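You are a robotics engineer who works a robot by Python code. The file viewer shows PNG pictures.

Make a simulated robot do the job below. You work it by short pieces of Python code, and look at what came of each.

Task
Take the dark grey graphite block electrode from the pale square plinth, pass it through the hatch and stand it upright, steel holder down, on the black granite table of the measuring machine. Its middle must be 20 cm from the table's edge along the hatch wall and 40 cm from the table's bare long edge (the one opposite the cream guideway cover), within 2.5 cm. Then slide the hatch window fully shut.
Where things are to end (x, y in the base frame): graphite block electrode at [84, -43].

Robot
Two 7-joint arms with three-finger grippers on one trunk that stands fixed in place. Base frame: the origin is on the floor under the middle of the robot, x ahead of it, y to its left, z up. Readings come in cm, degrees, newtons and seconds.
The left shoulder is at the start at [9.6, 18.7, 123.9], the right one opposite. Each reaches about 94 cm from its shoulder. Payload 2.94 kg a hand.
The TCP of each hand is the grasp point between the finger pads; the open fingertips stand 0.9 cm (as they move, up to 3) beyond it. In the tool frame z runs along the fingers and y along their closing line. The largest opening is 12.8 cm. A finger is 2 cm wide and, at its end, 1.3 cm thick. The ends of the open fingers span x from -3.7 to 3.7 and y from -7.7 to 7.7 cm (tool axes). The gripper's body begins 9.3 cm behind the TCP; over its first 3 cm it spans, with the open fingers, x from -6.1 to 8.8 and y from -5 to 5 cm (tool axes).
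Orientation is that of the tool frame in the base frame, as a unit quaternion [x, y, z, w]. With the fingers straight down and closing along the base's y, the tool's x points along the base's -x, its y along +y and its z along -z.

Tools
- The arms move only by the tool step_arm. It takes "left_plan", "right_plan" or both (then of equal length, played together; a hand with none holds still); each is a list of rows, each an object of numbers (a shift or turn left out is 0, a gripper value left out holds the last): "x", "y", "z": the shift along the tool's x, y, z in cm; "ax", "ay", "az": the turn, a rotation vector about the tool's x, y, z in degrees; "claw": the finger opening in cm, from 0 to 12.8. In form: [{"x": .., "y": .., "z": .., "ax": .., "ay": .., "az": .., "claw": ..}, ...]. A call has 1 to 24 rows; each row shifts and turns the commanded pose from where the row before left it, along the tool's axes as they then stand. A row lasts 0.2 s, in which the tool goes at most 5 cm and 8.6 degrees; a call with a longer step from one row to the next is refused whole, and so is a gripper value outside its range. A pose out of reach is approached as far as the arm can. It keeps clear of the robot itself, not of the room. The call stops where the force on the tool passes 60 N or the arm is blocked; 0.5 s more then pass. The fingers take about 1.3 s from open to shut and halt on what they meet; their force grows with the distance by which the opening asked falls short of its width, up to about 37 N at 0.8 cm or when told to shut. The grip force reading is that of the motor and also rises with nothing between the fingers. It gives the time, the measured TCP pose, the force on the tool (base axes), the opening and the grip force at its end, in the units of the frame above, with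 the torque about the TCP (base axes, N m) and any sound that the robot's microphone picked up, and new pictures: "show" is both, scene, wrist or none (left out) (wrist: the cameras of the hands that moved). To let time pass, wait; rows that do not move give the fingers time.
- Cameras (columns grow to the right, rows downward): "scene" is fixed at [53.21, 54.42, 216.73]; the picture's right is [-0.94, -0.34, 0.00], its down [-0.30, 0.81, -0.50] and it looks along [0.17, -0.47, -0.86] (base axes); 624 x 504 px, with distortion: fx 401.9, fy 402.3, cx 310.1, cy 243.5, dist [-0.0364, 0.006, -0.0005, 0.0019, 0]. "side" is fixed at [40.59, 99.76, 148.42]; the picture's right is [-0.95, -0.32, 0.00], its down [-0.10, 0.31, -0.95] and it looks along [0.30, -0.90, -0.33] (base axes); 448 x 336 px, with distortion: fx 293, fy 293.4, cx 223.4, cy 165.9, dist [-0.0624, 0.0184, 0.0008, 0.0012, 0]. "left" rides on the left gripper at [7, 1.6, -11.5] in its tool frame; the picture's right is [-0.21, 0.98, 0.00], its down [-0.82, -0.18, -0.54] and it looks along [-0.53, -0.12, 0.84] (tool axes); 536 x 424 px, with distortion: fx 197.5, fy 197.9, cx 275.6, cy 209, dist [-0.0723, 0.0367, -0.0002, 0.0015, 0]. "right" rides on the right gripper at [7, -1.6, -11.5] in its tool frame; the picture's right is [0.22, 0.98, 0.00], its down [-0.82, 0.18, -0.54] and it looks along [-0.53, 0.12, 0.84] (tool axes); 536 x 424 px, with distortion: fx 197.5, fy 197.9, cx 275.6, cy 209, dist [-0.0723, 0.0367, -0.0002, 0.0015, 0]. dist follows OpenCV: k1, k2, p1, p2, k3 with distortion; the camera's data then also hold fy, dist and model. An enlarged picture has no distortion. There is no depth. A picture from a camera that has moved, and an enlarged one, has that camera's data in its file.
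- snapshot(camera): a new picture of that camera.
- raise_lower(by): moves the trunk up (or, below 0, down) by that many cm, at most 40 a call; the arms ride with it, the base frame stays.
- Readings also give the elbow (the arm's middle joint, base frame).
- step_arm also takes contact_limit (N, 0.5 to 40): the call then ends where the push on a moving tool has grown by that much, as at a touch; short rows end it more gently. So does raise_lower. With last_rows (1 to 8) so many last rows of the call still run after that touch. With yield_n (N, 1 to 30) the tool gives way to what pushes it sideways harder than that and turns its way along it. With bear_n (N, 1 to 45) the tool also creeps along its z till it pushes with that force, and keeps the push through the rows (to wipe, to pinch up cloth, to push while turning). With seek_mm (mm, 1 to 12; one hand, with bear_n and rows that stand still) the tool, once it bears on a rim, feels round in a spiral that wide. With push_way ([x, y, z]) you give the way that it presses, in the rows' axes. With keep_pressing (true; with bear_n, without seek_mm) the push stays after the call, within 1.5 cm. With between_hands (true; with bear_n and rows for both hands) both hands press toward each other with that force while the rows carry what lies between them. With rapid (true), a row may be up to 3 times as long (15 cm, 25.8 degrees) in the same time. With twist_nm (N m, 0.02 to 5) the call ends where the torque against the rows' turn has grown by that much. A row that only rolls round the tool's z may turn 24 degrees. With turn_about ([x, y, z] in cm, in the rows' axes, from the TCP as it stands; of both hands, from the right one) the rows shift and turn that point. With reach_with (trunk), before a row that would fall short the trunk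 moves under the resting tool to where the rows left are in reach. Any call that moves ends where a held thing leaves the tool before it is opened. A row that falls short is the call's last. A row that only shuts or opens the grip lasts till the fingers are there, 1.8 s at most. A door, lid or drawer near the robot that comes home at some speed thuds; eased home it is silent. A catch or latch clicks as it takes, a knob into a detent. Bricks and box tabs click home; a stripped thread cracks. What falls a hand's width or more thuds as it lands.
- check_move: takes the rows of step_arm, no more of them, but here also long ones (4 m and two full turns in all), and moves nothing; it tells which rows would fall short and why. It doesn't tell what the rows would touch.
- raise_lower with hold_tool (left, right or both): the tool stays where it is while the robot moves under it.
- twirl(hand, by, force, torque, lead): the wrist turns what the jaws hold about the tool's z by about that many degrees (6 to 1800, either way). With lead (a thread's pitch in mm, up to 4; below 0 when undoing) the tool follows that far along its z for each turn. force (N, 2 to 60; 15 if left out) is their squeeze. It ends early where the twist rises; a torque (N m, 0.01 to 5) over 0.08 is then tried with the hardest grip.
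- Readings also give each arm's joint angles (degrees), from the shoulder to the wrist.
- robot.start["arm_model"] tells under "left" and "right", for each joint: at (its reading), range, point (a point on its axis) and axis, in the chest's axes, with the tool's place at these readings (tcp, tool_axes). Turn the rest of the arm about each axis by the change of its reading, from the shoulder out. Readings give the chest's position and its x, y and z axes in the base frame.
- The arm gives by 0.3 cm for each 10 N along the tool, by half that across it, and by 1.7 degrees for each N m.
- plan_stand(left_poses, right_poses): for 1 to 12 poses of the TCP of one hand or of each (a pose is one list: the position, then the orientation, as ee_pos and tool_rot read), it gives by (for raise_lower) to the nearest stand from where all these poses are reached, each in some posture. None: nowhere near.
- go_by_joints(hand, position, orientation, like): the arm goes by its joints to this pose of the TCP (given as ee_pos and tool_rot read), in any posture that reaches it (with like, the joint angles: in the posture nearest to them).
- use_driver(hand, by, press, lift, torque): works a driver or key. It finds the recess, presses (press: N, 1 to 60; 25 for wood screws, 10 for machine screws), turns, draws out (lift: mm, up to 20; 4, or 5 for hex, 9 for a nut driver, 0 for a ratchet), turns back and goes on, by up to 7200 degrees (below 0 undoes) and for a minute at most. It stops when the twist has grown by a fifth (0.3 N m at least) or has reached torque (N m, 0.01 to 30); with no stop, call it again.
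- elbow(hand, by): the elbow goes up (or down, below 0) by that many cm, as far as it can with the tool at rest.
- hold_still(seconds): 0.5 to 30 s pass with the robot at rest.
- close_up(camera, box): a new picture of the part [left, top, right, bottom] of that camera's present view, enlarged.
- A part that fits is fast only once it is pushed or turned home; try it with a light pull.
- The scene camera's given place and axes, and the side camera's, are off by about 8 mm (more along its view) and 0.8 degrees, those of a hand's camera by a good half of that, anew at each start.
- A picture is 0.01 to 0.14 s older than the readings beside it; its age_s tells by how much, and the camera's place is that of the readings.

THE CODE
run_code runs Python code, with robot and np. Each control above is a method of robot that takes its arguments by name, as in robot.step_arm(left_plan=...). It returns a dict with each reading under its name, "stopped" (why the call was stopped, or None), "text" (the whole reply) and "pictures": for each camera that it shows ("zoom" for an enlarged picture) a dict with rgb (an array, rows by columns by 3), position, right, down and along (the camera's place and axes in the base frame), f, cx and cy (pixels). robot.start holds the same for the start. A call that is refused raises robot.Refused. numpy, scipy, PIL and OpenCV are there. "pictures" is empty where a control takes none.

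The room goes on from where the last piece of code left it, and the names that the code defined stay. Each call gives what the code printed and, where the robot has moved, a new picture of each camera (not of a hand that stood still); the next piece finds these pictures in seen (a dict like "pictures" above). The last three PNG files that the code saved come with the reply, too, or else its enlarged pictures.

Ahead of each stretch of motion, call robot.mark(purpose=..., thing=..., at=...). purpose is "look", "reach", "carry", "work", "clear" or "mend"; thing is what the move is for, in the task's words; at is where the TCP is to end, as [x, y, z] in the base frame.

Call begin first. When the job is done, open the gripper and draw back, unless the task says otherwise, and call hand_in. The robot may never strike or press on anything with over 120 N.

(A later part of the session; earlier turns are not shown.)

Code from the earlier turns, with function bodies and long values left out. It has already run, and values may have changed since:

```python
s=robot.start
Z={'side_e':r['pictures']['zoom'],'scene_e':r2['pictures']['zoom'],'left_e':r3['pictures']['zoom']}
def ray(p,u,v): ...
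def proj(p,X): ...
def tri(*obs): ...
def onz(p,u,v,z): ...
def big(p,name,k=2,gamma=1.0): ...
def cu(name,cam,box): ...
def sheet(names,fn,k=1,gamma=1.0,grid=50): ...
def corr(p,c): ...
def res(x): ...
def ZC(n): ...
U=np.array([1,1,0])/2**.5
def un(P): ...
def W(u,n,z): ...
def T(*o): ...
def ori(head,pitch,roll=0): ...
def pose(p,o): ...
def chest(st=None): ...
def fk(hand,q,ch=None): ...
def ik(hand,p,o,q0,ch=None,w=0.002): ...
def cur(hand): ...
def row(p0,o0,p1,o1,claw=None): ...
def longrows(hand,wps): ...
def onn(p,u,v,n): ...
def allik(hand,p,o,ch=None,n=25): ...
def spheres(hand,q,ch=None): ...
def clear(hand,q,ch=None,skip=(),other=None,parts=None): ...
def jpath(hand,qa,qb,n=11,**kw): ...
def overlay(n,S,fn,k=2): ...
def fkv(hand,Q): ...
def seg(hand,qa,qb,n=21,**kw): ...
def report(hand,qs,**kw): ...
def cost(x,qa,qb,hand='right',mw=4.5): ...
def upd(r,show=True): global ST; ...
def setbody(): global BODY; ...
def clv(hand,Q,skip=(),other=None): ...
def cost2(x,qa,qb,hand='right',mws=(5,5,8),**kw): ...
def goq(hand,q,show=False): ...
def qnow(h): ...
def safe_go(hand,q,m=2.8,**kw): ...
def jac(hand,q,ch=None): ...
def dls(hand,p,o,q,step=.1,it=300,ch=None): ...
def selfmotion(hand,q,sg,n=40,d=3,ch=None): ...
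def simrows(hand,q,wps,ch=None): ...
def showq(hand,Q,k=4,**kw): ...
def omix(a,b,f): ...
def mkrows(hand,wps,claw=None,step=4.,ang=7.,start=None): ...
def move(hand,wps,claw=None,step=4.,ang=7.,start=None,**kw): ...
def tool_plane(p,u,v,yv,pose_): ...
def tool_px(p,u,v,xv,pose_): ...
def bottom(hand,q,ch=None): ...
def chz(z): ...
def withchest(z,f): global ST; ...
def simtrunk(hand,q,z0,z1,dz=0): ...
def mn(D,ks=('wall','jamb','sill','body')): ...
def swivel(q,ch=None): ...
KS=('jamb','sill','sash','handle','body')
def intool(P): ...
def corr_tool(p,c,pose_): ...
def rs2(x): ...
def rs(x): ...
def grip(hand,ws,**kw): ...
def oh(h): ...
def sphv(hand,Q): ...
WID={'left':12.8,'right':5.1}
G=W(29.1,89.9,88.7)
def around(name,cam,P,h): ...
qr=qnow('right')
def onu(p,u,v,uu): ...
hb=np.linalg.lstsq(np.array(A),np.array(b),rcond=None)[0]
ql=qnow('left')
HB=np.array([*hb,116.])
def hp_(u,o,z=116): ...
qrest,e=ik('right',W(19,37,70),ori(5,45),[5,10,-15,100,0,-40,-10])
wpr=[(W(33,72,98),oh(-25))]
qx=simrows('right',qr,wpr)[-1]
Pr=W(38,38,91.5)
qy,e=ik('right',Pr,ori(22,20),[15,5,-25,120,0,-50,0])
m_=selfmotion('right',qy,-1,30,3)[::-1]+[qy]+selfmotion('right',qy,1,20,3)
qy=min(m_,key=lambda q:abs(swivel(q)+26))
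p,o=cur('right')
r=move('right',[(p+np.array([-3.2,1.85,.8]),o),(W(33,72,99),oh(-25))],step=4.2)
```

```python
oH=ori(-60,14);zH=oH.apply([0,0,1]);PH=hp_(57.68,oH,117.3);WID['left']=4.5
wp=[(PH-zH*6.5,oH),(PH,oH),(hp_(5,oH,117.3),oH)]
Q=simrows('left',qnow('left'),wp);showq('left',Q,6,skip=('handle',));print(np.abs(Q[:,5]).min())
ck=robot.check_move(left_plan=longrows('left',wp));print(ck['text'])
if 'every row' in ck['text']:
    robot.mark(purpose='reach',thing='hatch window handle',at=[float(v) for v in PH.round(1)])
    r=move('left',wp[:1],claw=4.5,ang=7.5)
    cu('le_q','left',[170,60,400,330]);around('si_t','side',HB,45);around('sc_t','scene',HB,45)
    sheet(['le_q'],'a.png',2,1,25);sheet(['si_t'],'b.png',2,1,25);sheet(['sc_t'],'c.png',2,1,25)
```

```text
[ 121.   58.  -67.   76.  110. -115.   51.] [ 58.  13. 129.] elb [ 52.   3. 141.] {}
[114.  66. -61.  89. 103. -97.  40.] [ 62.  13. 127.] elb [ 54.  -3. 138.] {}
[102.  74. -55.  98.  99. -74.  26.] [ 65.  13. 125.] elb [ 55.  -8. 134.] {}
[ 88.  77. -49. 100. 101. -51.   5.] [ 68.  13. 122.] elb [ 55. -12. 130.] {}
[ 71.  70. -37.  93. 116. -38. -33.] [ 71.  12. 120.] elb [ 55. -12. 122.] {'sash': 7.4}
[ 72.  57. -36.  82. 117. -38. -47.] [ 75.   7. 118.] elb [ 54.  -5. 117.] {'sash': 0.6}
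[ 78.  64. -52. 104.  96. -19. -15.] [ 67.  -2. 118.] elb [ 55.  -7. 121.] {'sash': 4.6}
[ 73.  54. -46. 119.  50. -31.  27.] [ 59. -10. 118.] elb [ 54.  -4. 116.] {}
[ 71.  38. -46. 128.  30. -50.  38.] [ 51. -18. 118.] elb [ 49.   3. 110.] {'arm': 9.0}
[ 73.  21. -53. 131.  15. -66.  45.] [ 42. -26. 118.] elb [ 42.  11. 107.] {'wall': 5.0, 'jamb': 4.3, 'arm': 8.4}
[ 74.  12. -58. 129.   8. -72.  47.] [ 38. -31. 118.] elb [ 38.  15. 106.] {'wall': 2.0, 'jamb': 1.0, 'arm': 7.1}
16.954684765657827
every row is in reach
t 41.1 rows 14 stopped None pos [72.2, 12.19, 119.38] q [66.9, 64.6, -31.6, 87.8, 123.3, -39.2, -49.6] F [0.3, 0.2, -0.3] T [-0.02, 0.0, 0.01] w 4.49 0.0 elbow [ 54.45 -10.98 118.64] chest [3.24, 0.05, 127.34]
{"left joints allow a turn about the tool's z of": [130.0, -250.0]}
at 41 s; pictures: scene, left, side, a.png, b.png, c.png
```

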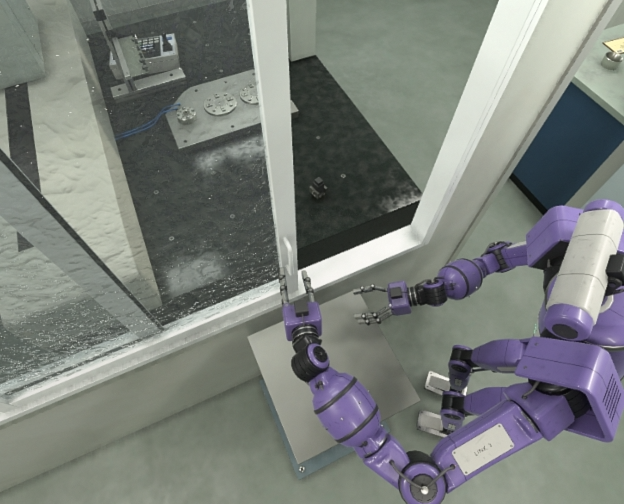

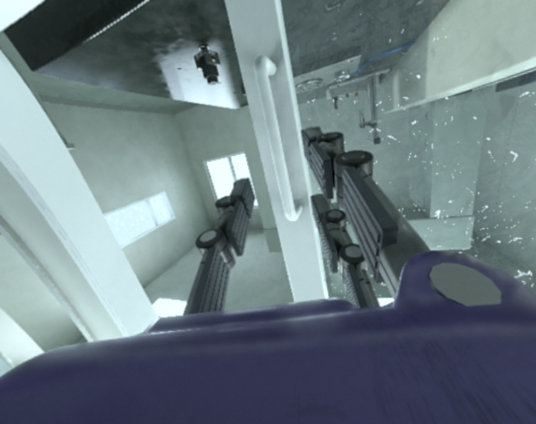

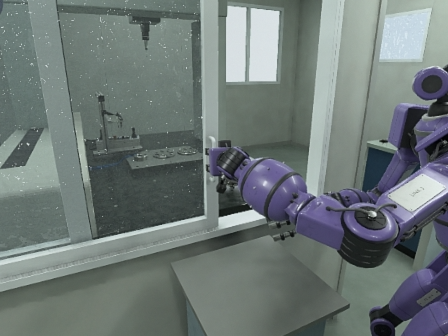

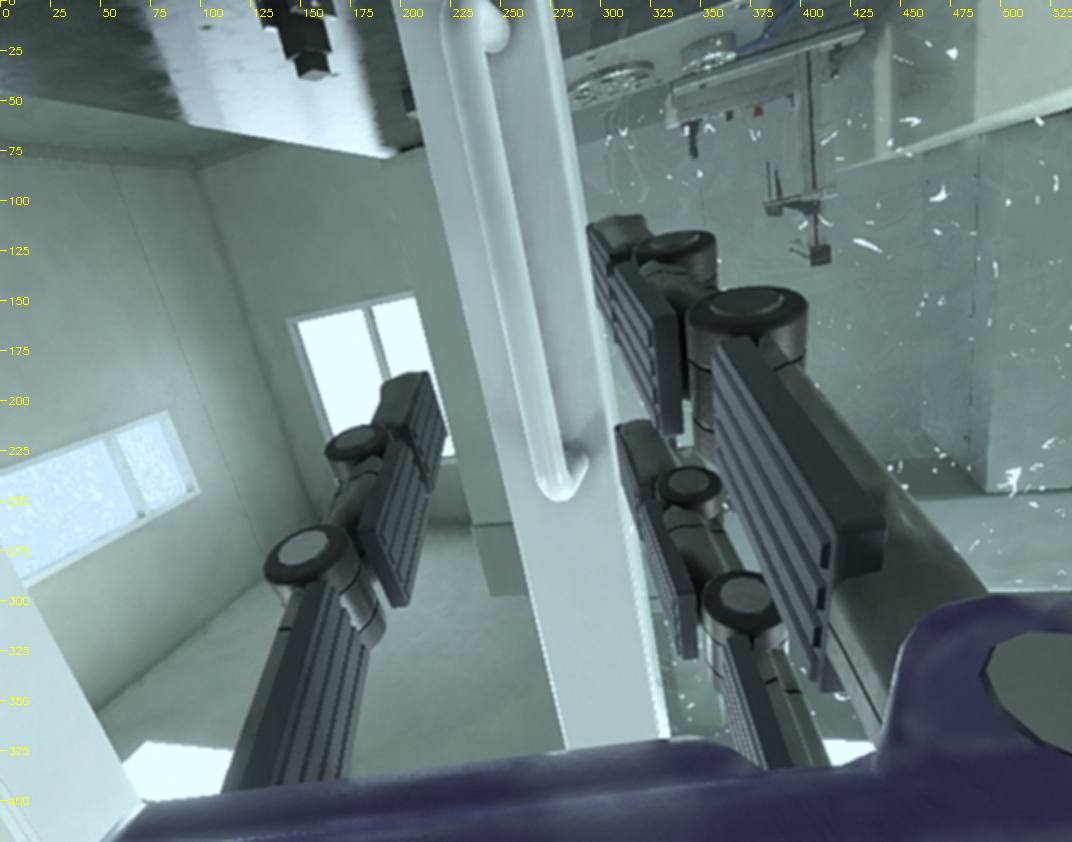

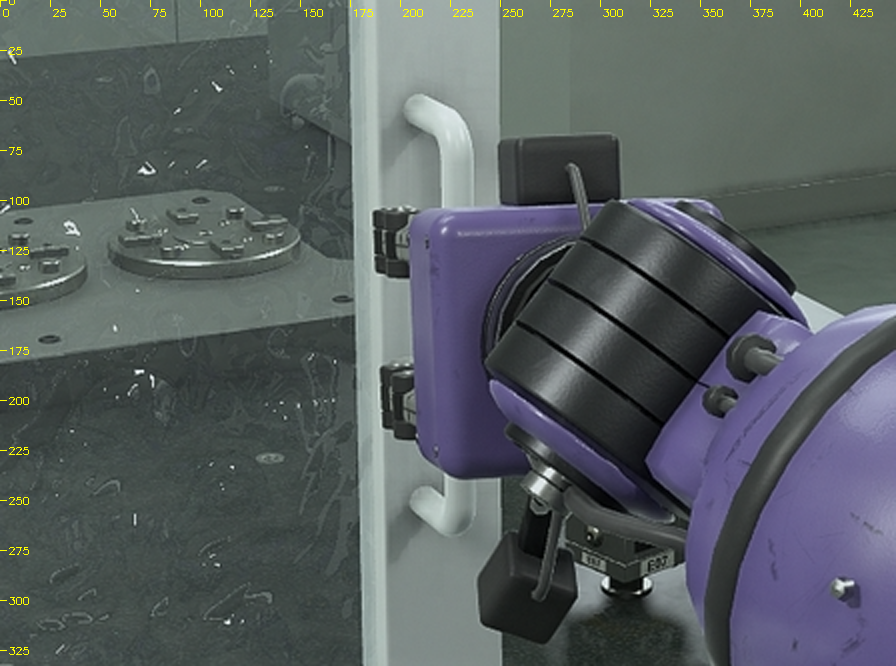

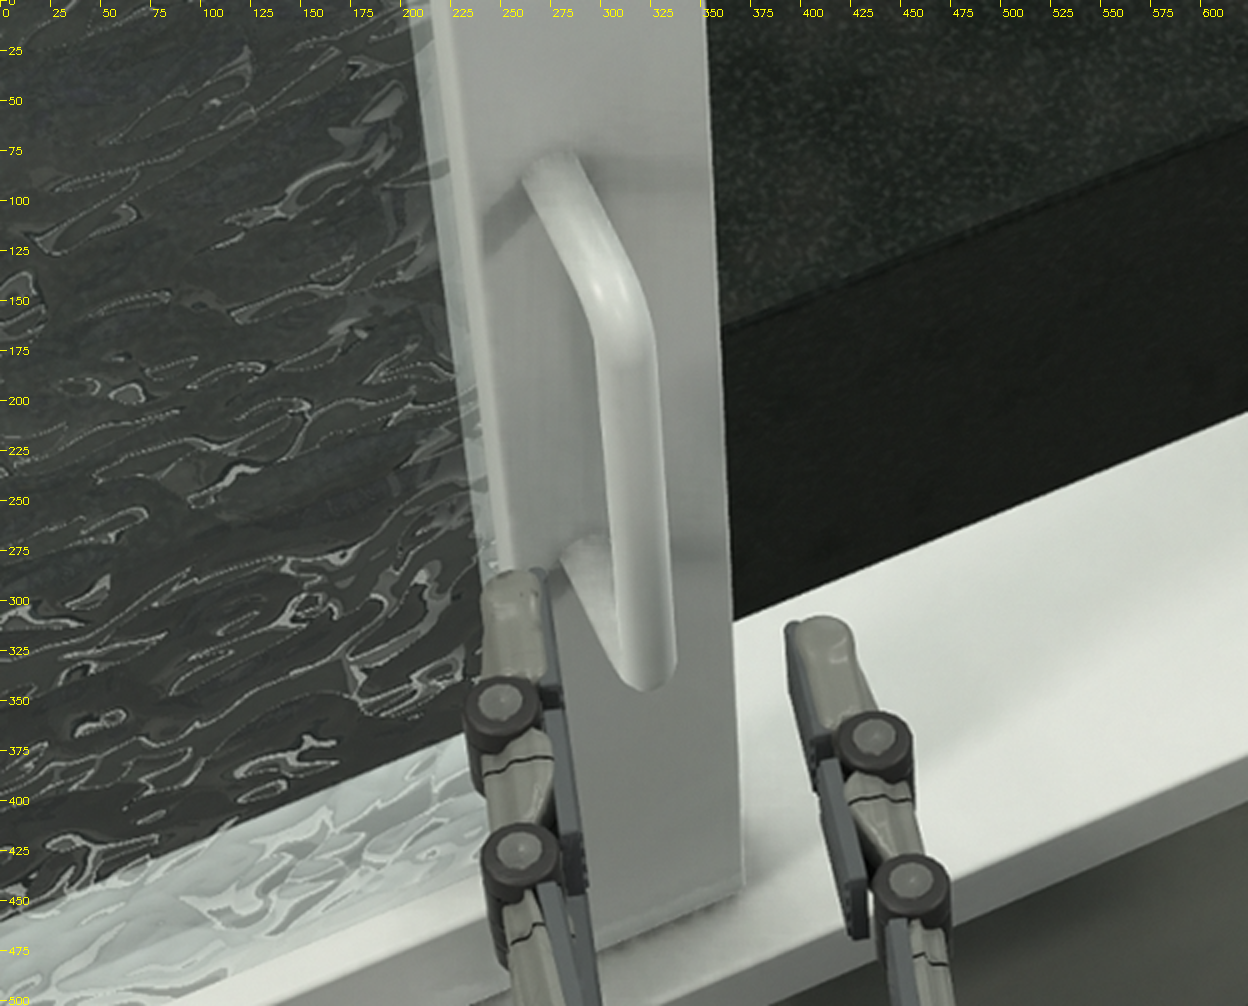

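```python
pl=cur('left')
print('knuckles (expect y +-3.6, z -0.5/-4.1):',[tool_px(ZC('sc_t'),u,v,x,pl) for u,v,x in[(250,351,-3.75),(259,426,-3.75),(437,369,-1.1),(456,441,-1.1)]])
print('tips',[tool_px(ZC('sc_t'),u,v,x,pl) for u,v,x in[(271,285,-3.65),(394,312,-1)]])
k=np.array([tool_px(ZC('sc_t'),u,v,x,pl) for u,v,x in[(250,351,-3.75),(259,426,-3.75),(437,369,-1.1),(456,441,-1.1)]]).mean(0)
print(k)
if abs(k[1])<.6 and abs(k[2]+2.3)<.6:
    PH2=PH-oH.apply([0,k[1]*.7,(k[2]+2.3)*.5])
    r=move('left',[(PH2-zH*2.5,oH),(PH2-zH*1,oH),(PH2,oH)],claw=3.6)
    if r['stopped'] is None and np.linalg.norm(r['left_contact_force'])<4:r=grip('left',[0,0])
    around('sc_t','scene',HB,45);cu('le_q','left',[170,60,400,330]);sheet(['le_q'],'a.png',2,1,25);sheet(['sc_t'],'c.png',2,1,25)
```

```text
knuckles (expect y +-3.6, z -0.5/-4.1): [array([-3.75,  3.49, -0.63]), array([-3.75,  3.62, -4.25]), array([-1.1 , -3.51, -0.72]), array([-1.1 , -3.61, -4.3 ])]
tips [array([-3.65,  2.28,  2.56]), array([-1.  , -2.37,  2.55])]
[-2.425  -0.0025 -2.475 ]
t 42.4 rows 4 stopped None pos [75.62, 6.47, 117.47] q [73.5, 56.9, -37.6, 81.2, 120.0, -37.3, -49.1] F [-1.0, 0.9, 1.0] T [-0.03, 0.03, 0.01] w 3.53 0.1 elbow [ 54.14  -5.25 117.65] chest [3.27, 0.05, 127.31]
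{"left joints allow a turn about the tool's z of": [130.0, -250.0]}
t 43.5 None pos [75.63, 6.51, 117.49] F [1.0, -0.7, -0.3] T [0.08, -0.14, 0.02] w 1.17 37.0 {'left_mean force': [0.04, 0.07, 0.02], 'right_mean force': [0.19, 0.05, 0.17], "left joints allow a turn about the tool's z of": [130.0, -250.0]}
at 44 s; pictures: scene, left, side, a.png, c.png
```

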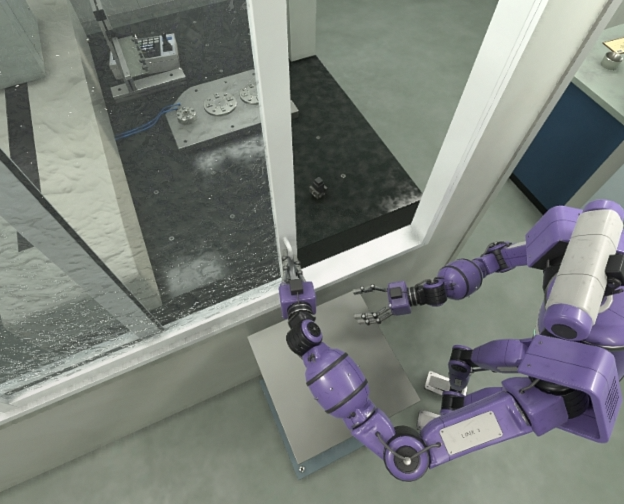

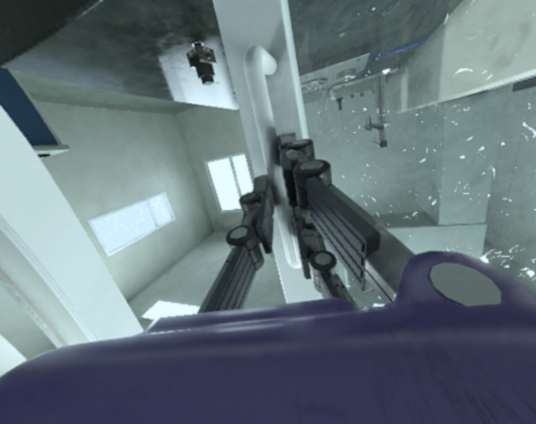

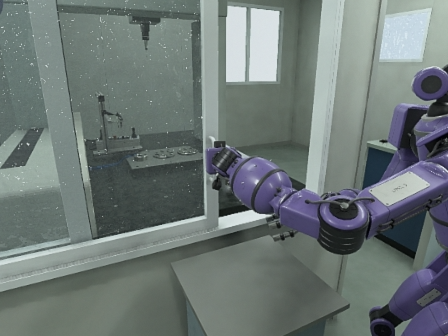

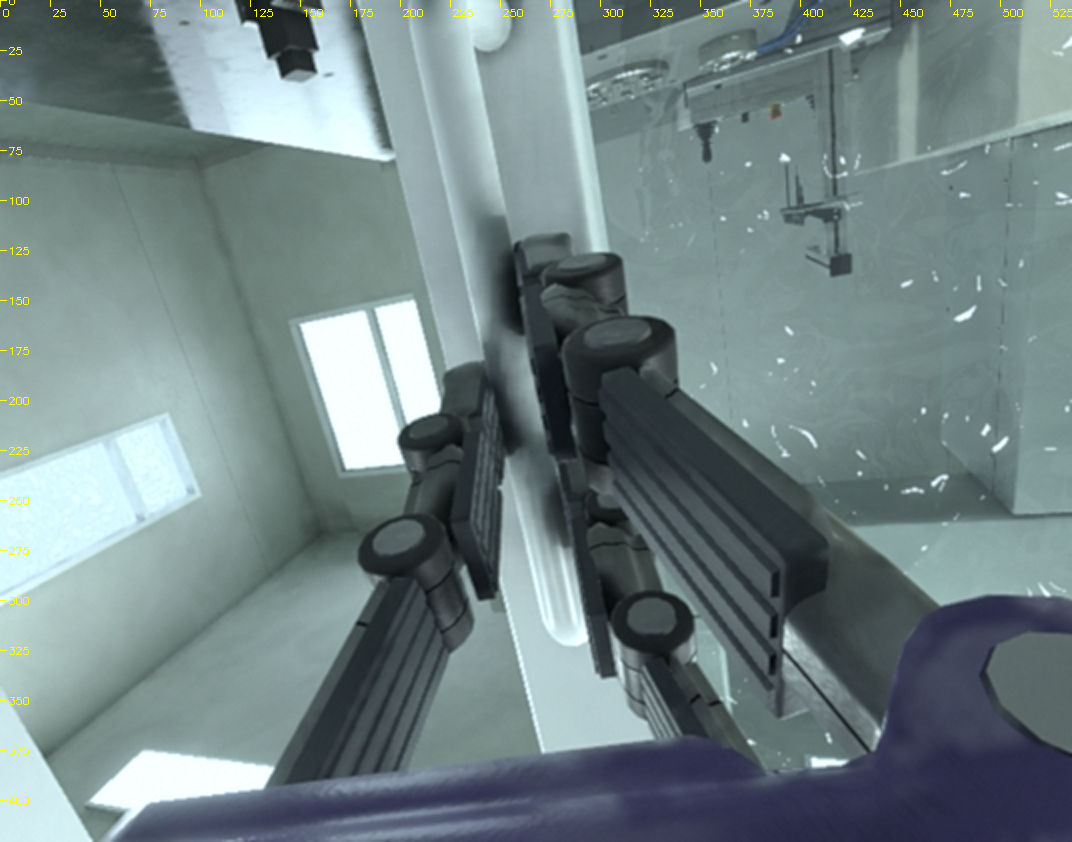

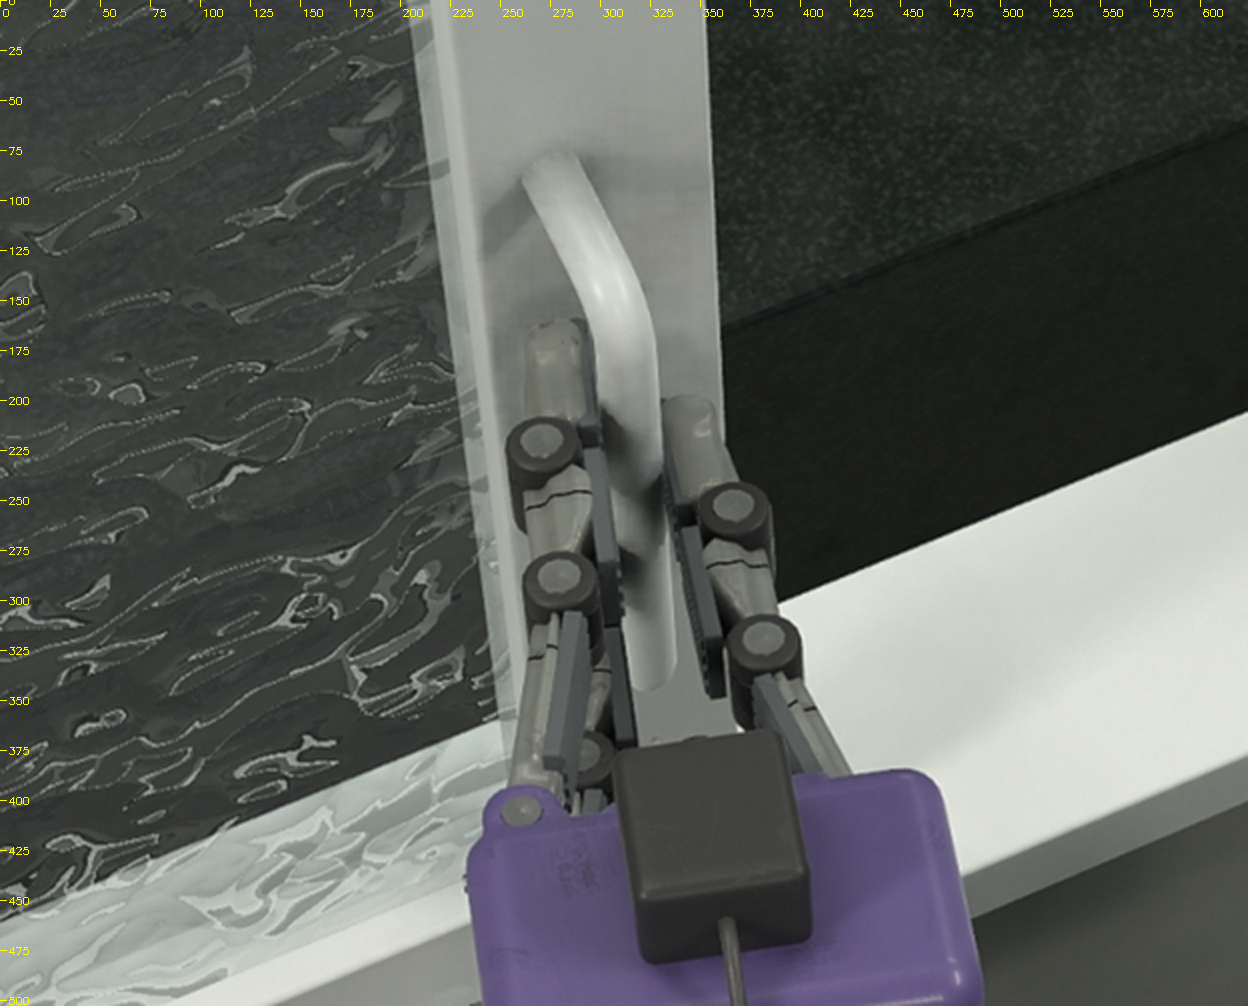

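```python
WID['left']=1.2
pH0,oH0=cur('left')
robot.mark(purpose='work',thing='hatch window',at=[float(v) for v in (pH0-U*51.5).round(1)])
def slide(ds,**kw):
    rows=[row(np.zeros(3),oH,-U*d,oH) for d in ds]
    r=upd(robot.step_arm(left_plan=rows,**kw),False);setbody()
    print('t',r['t'],r['stopped'],'moved',un(np.array(r['left_ee_pos'])-pH0),'F',un(r['left_contact_force']),'T',r['left_ft_torque'],'w',r['left_width'],'q',r['left_joint angles'],{k:r[k] for k in r if k not in s});return r
r=slide([.4,.9,1.5,2,2,2])
F=un(r['left_contact_force'])
if r['stopped'] is None and np.abs(F[1:]).max()<12 and abs(F[0])<35 and abs(r['left_width']-1.17)<.4:
    Q=simrows('left',qnow('left'),[(pH0-U*52,oH)]);print(Q[-1].round(),mn(clv('left',Q)[0],('arm','body')))
    r=slide([1.2,1.8]+[2]*6+[2.5]*8+[2,1.4,.8,.4])
cu('sc_t','scene',[380,150,500,270]);sheet(['sc_t'],'c.png',2,1,25)
```

```text
t 45.2 None moved [-8.8  -0.07  0.01] F [1.63 3.61 0.3 ] T [0.07, -0.16, 0.27] w 1.17 q [76.3, 62.8, -49.4, 98.8, 107.5, -21.5, -28.7] {"left joints allow a turn about the tool's z of": [140.0, -120.0]}
[ 74.  14. -58. 129.   8. -71.  48.] {'arm': 7.5, 'body': 10.0}
t 49.6 None moved [-4.777e+01 -4.000e-02  6.000e-02] F [7.57 4.03 0.  ] T [0.26, -0.15, 0.34] w 1.17 q [74.1, 19.7, -55.0, 130.5, 12.5, -67.5, 46.9] {"left joints allow a turn about the tool's z of": [50.0, -120.0]}
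at 50 s; pictures: scene, left, side, c.png
```

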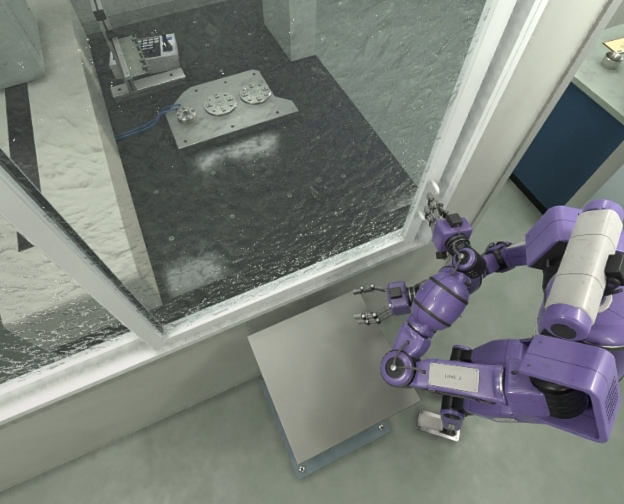

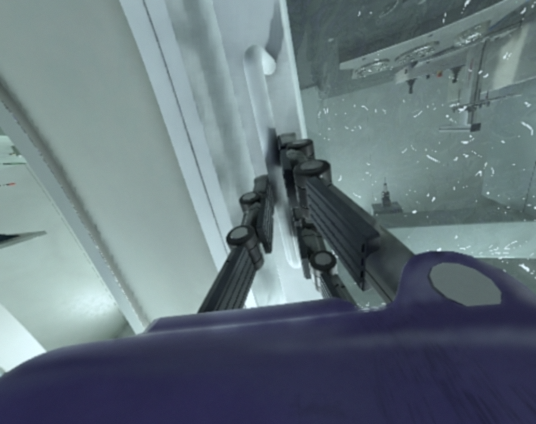

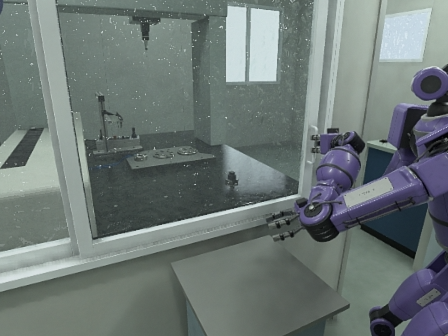

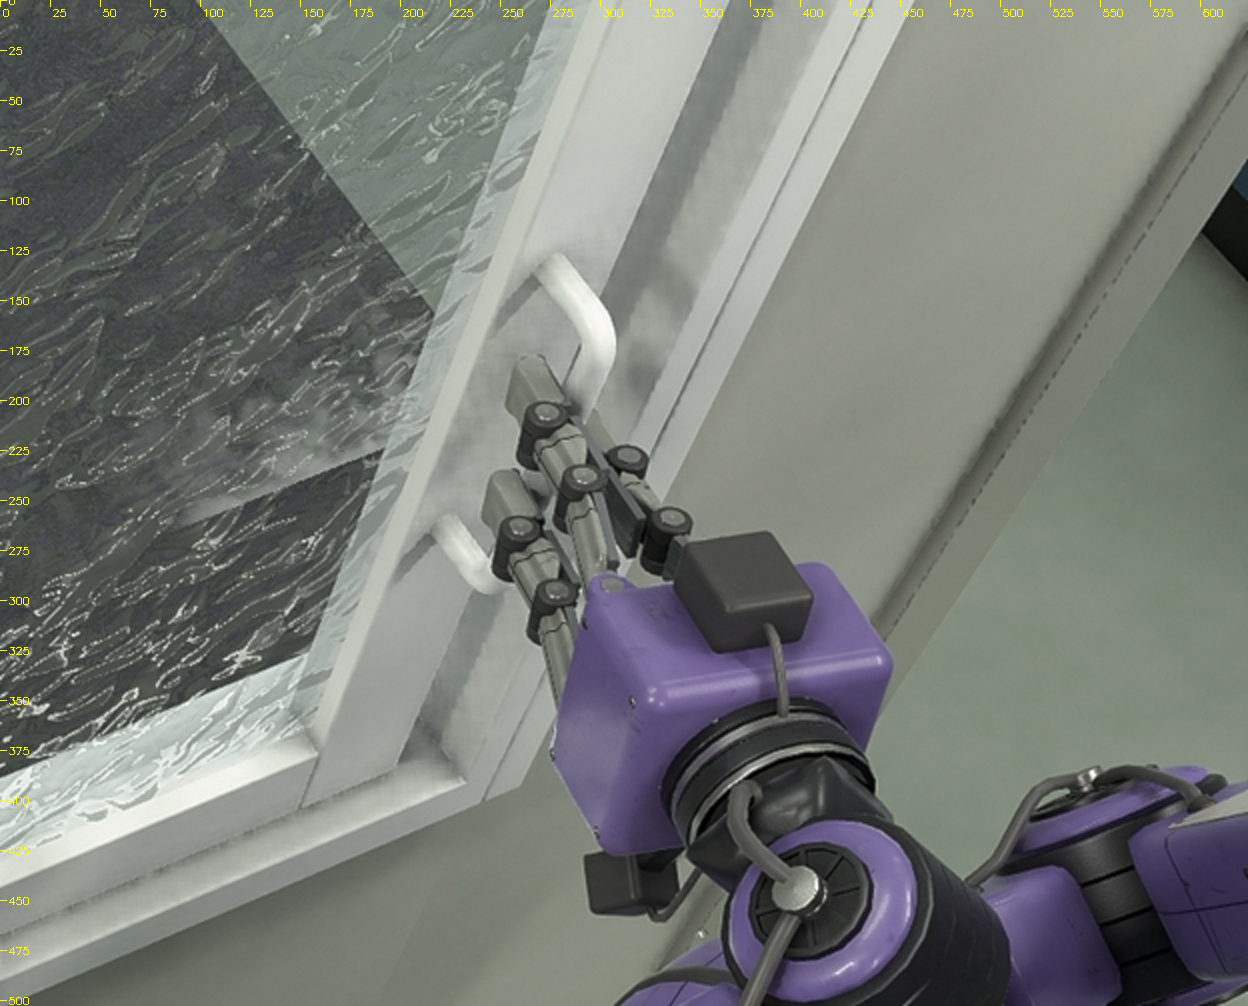

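```python
print('sash edge',un(onn(ZC('sc_t'),199,381,53.7)),'jamb',un(onz(ZC('sc_t'),233,391,86)))
r=slide([.5]*4+[.3]*3+[.2]*10,contact_limit=16)
print(r['text'])
cu('sc_t','scene',[395,205,450,255]);sheet(['sc_t'],'c.png',2,1,25);cu('le_q','left',[130,0,330,200]);sheet(['le_q'],'a.png',2,1,25)
```

```text
sash edge [ 6.27 53.7  86.83] jamb [ 3.58 51.83 86.  ]
t 52.0 stopped in row 10 (left hand): the force on the tool changed by as much as was asked; the commanded pose now lies on the row's line, as far along as the tool got moved [-5.e+01  2.e-02  4.e-02] F [ 5.02  2.33 -0.9 ] T [0.14, 0.1, 0.25] w 1.17 q [74.3, 15.9, -56.5, 130.0, 9.6, -70.5, 47.4] {"left joints allow a turn about the tool's z of": [40.0, -110.0], 'heard': 'thud', 'stopped in row 10 (left hand)': "the force on the tool changed by as much as was asked; the commanded pose now lies on the row's line, as far along as the tool got"}
t: 52.0
left_ee_pos: [40.29, -28.86, 117.53]
left_tool_rot: [0.389, 0.686, -0.302, 0.536]
left_contact_force: [5.2, 1.9, -0.9]
left_ft_torque: [0.14, 0.1, 0.25]
left_width: 1.17
left_finger_force: 36.5
left_joint angles: [74.3, 15.9, -56.5, 130.0, 9.6, -70.5, 47.4]
left_elbow: [37.45, 18.38, 106.5]
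right_ee_pos: [53.83, -0.07, 91.62]
right_tool_rot: [-0.155, 0.803, 0.108, 0.564]
right_contact_force: [1.3, -0.5, -0.7]
right_ft_torque: [0.01, -0.01, 0.03]
right_width: 8.46
right_finger_force: 0.0
right_joint angles: [24.3, 27.7, -36.4, 121.5, -17.7, -46.6, 42.5]
right_elbow: [11.78, -33.62, 93.05]
left joints allow a turn about the tool's z of: [40.0, -110.0]
trunk travel left (down, up): [-47.7, 7.0]
chest position: [3.36, 0.07, 127.25]
chest axes: [[0.9348, -0.0002, -0.3553], [0.0, 1.0, -0.0004], [0.3553, 0.0004, 0.9348]]
heard: thud
stopped in row 10 (left hand): the force on the tool changed by as much as was asked; the commanded pose now lies on the row's line, as far along as the tool got
at 52 s; pictures: scene, left, side, c.png, a.png
```

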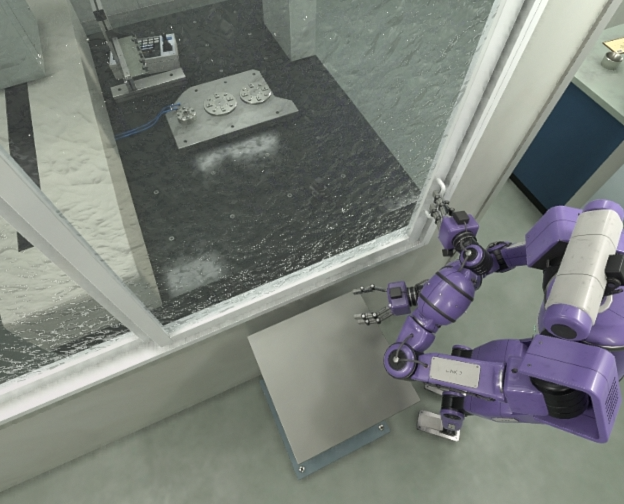

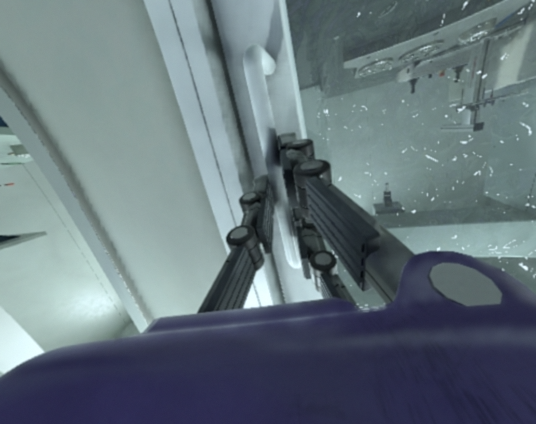

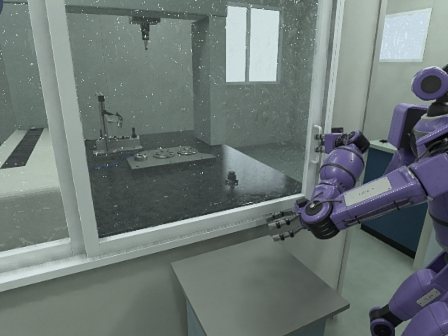

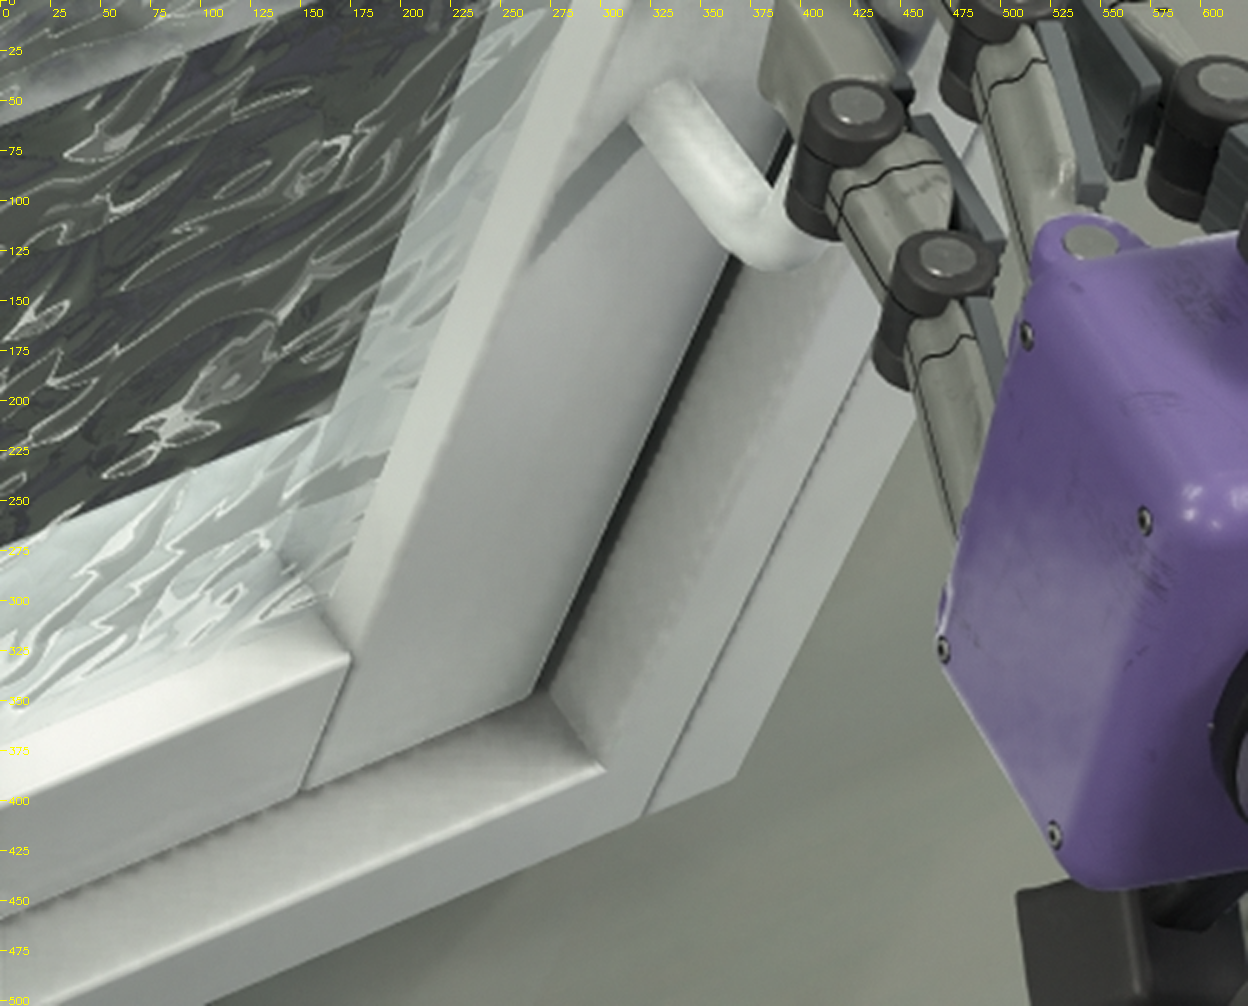

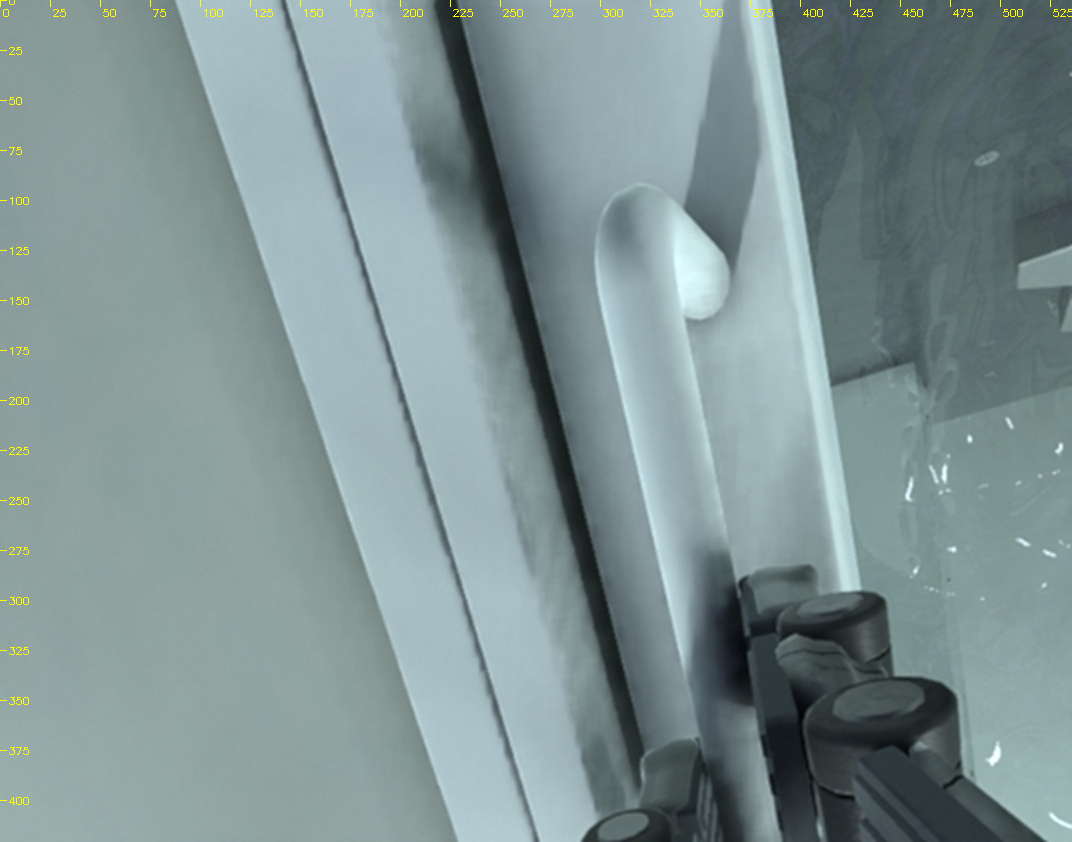

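```python
Z['sc_shut']=Z['sc_t']
r=slide([.1,.1,.1,0,0])
cu('sc_t','scene',[395,205,450,255]);sheet(['sc_shut','sc_t'],'c.png',1,1,25)
```

```text
t 53.0 None moved [-4.999e+01  3.000e-02  4.000e-02] F [10.32  1.56 -4.5 ] T [-0.08, -0.33, 0.15] w 1.17 q [74.3, 15.9, -56.4, 129.9, 9.8, -70.4, 47.3] {'left_mean force': [8.55, 6.29, -2.95], 'right_mean force': [-0.15, -0.06, 0.13], "left joints allow a turn about the tool's z of": [40.0, -110.0]}
at 53 s; pictures: scene, side, c.png
```

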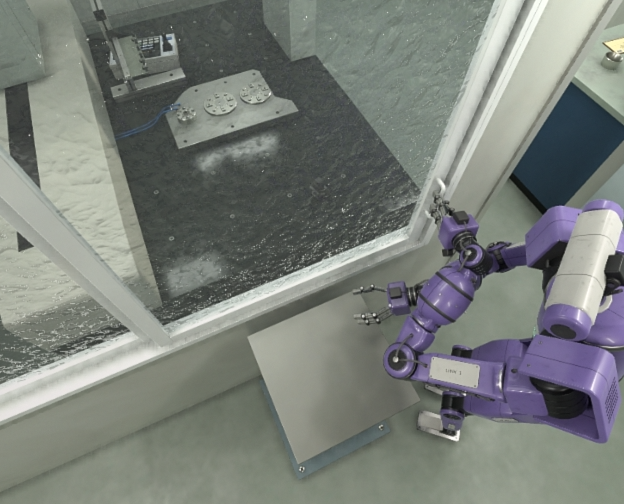

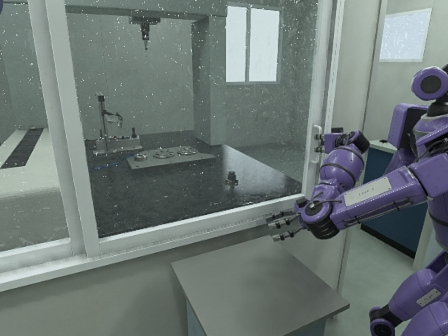

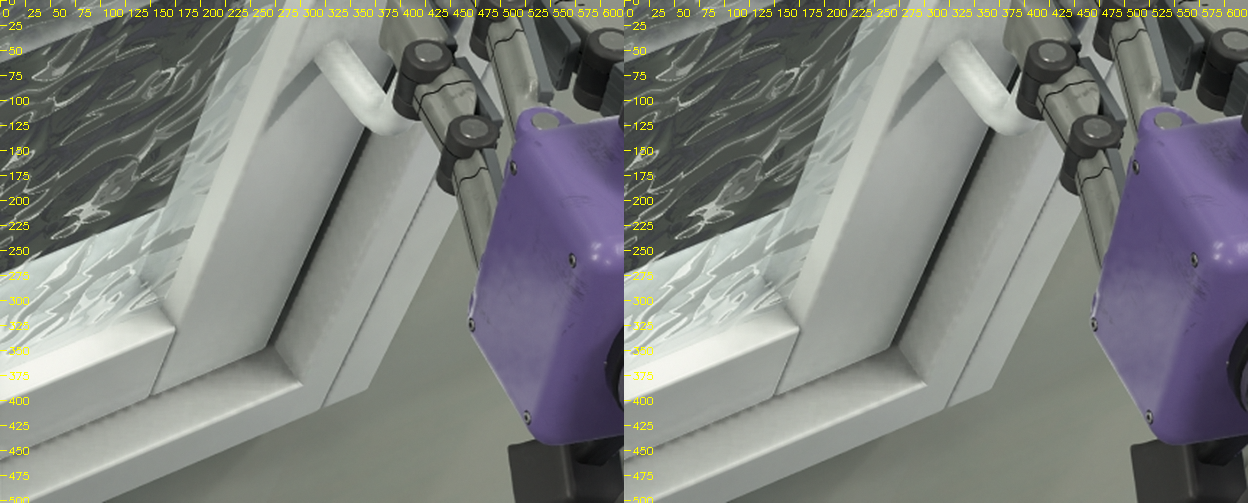

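```python
p,o=cur('left');WID['left']=4
wp=[(p-zH*5,o),(p-zH*8+U*7,o)]
showq('left',simrows('left',qnow('left'),wp),2,skip=('handle',))
ck=robot.check_move(left_plan=longrows('left',wp));print(ck['text'])
if 'every row' in ck['text']:
    robot.mark(purpose='clear',thing='hatch window',at=[float(v) for v in wp[-1][0].round(1)])
    rows=[{'claw':3.6}]+mkrows('left',wp[:1],step=2.6)+mkrows('left',wp[1:],claw=8.5,step=3,start=wp[0])
    r=upd(robot.step_arm(left_plan=rows))
cu('sc_t','scene',[395,205,450,255]);sheet(['sc_shut','sc_t'],'c.png',1,1,50)
around('si_t','side',G,22);around('sc_t','scene',G,40);sheet(['si_t'],'a.png',2,.7,25);sheet(['sc_t'],'b.png',2,.7,25)
```

```text
[ 74.  16. -56. 130.  10. -70.  47.] [ 40. -29. 117.] elb [ 40.  14. 106.] {'wall': 2.5, 'jamb': 1.7, 'arm': 8.4}
[ 74.  18. -55. 136.  11. -74.  48.] [ 39. -26. 118.] elb [ 41.  12. 106.] {'wall': 5.6, 'jamb': 4.6, 'arm': 8.5}
[ 72.  22. -53. 140.  14. -75.  47.] [ 39. -23. 119.] elb [ 43.  10. 107.] {'wall': 8.4, 'jamb': 7.4, 'arm': 8.3, 'body': 8.4}
[ 71.  28. -50. 142.  18. -72.  46.] [ 40. -20. 119.] elb [ 45.   8. 107.] {'arm': 8.4}
[ 69.  34. -46. 144.  23. -68.  45.] [ 41. -17. 119.] elb [ 48.   4. 108.] {}
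every row is in reach
t: 56.6
left_ee_pos: [40.84, -17.58, 119.59]
left_tool_rot: [0.394, 0.684, -0.31, 0.53]
left_contact_force: [-0.8, 0.2, 0.0]
left_ft_torque: [0.0, 0.01, -0.01]
left_width: 8.48
left_finger_force: 0.1
left_joint angles: [68.5, 33.3, -45.2, 143.8, 23.9, -67.0, 43.9]
left_elbow: [36.26, 30.39, 107.55]
right_ee_pos: [53.78, 0.09, 91.53]
right_tool_rot: [-0.155, 0.803, 0.108, 0.565]
right_contact_force: [-0.1, -0.4, -0.6]
right_ft_torque: [0.02, -0.01, 0.0]
right_width: 8.46
right_finger_force: 0.0
right_joint angles: [24.4, 27.7, -36.4, 121.5, -17.7, -46.7, 42.4]
right_elbow: [11.78, -33.62, 93.05]
left joints allow a turn about the tool's z of: [220.0, -150.0]
trunk travel left (down, up): [-47.8, 7.0]
chest position: [3.39, -0.1, 127.3]
chest axes: [[0.935, 0.0, -0.3546], [0.0, 1.0, 0.0001], [0.3546, -0.0001, 0.935]]
at 57 s; pictures: scene, left, side, c.png, a.png, b.png
```

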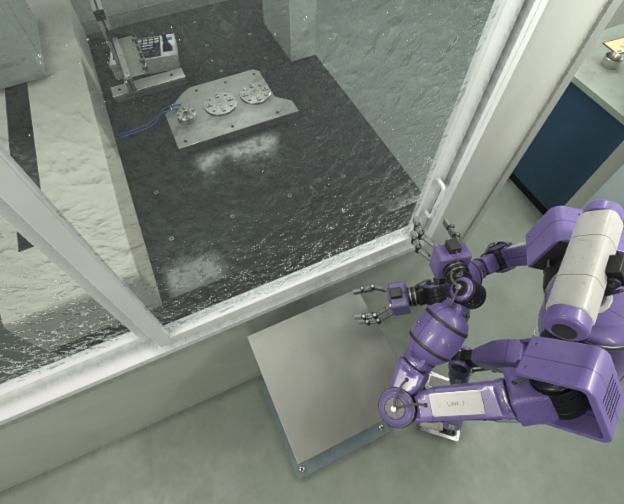

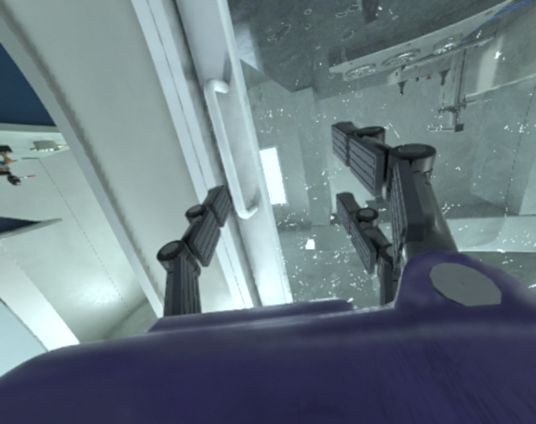

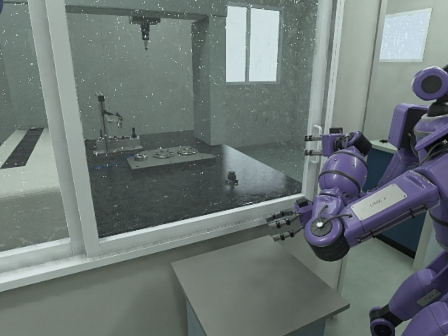

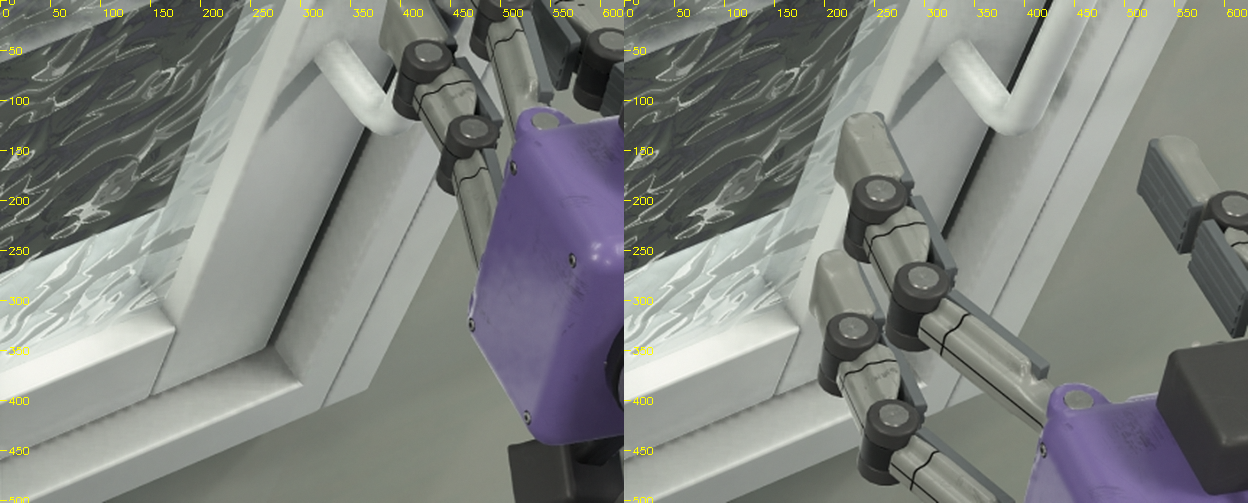

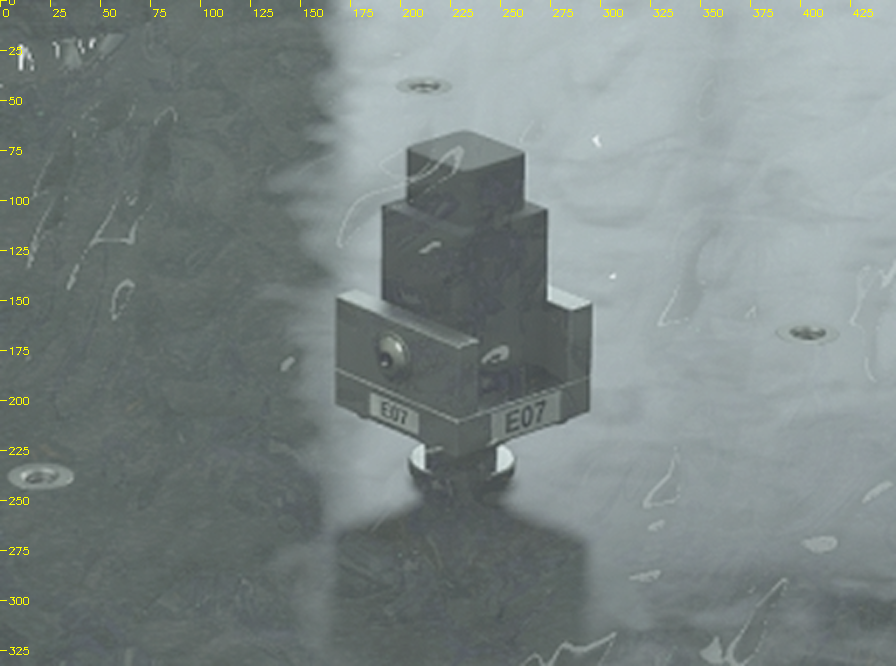

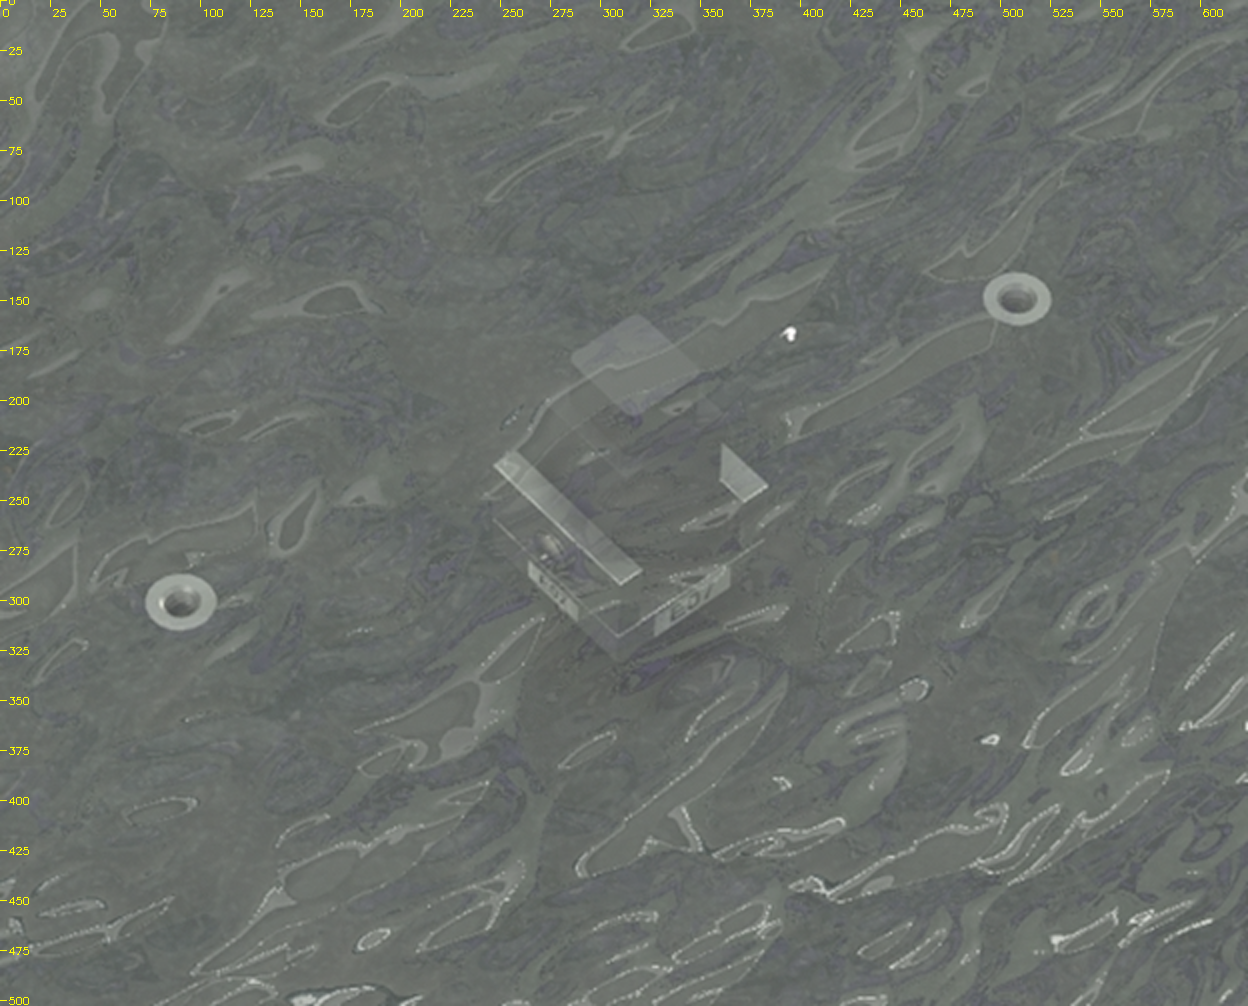

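Request:
hand_in()

```text
Handed in.
```

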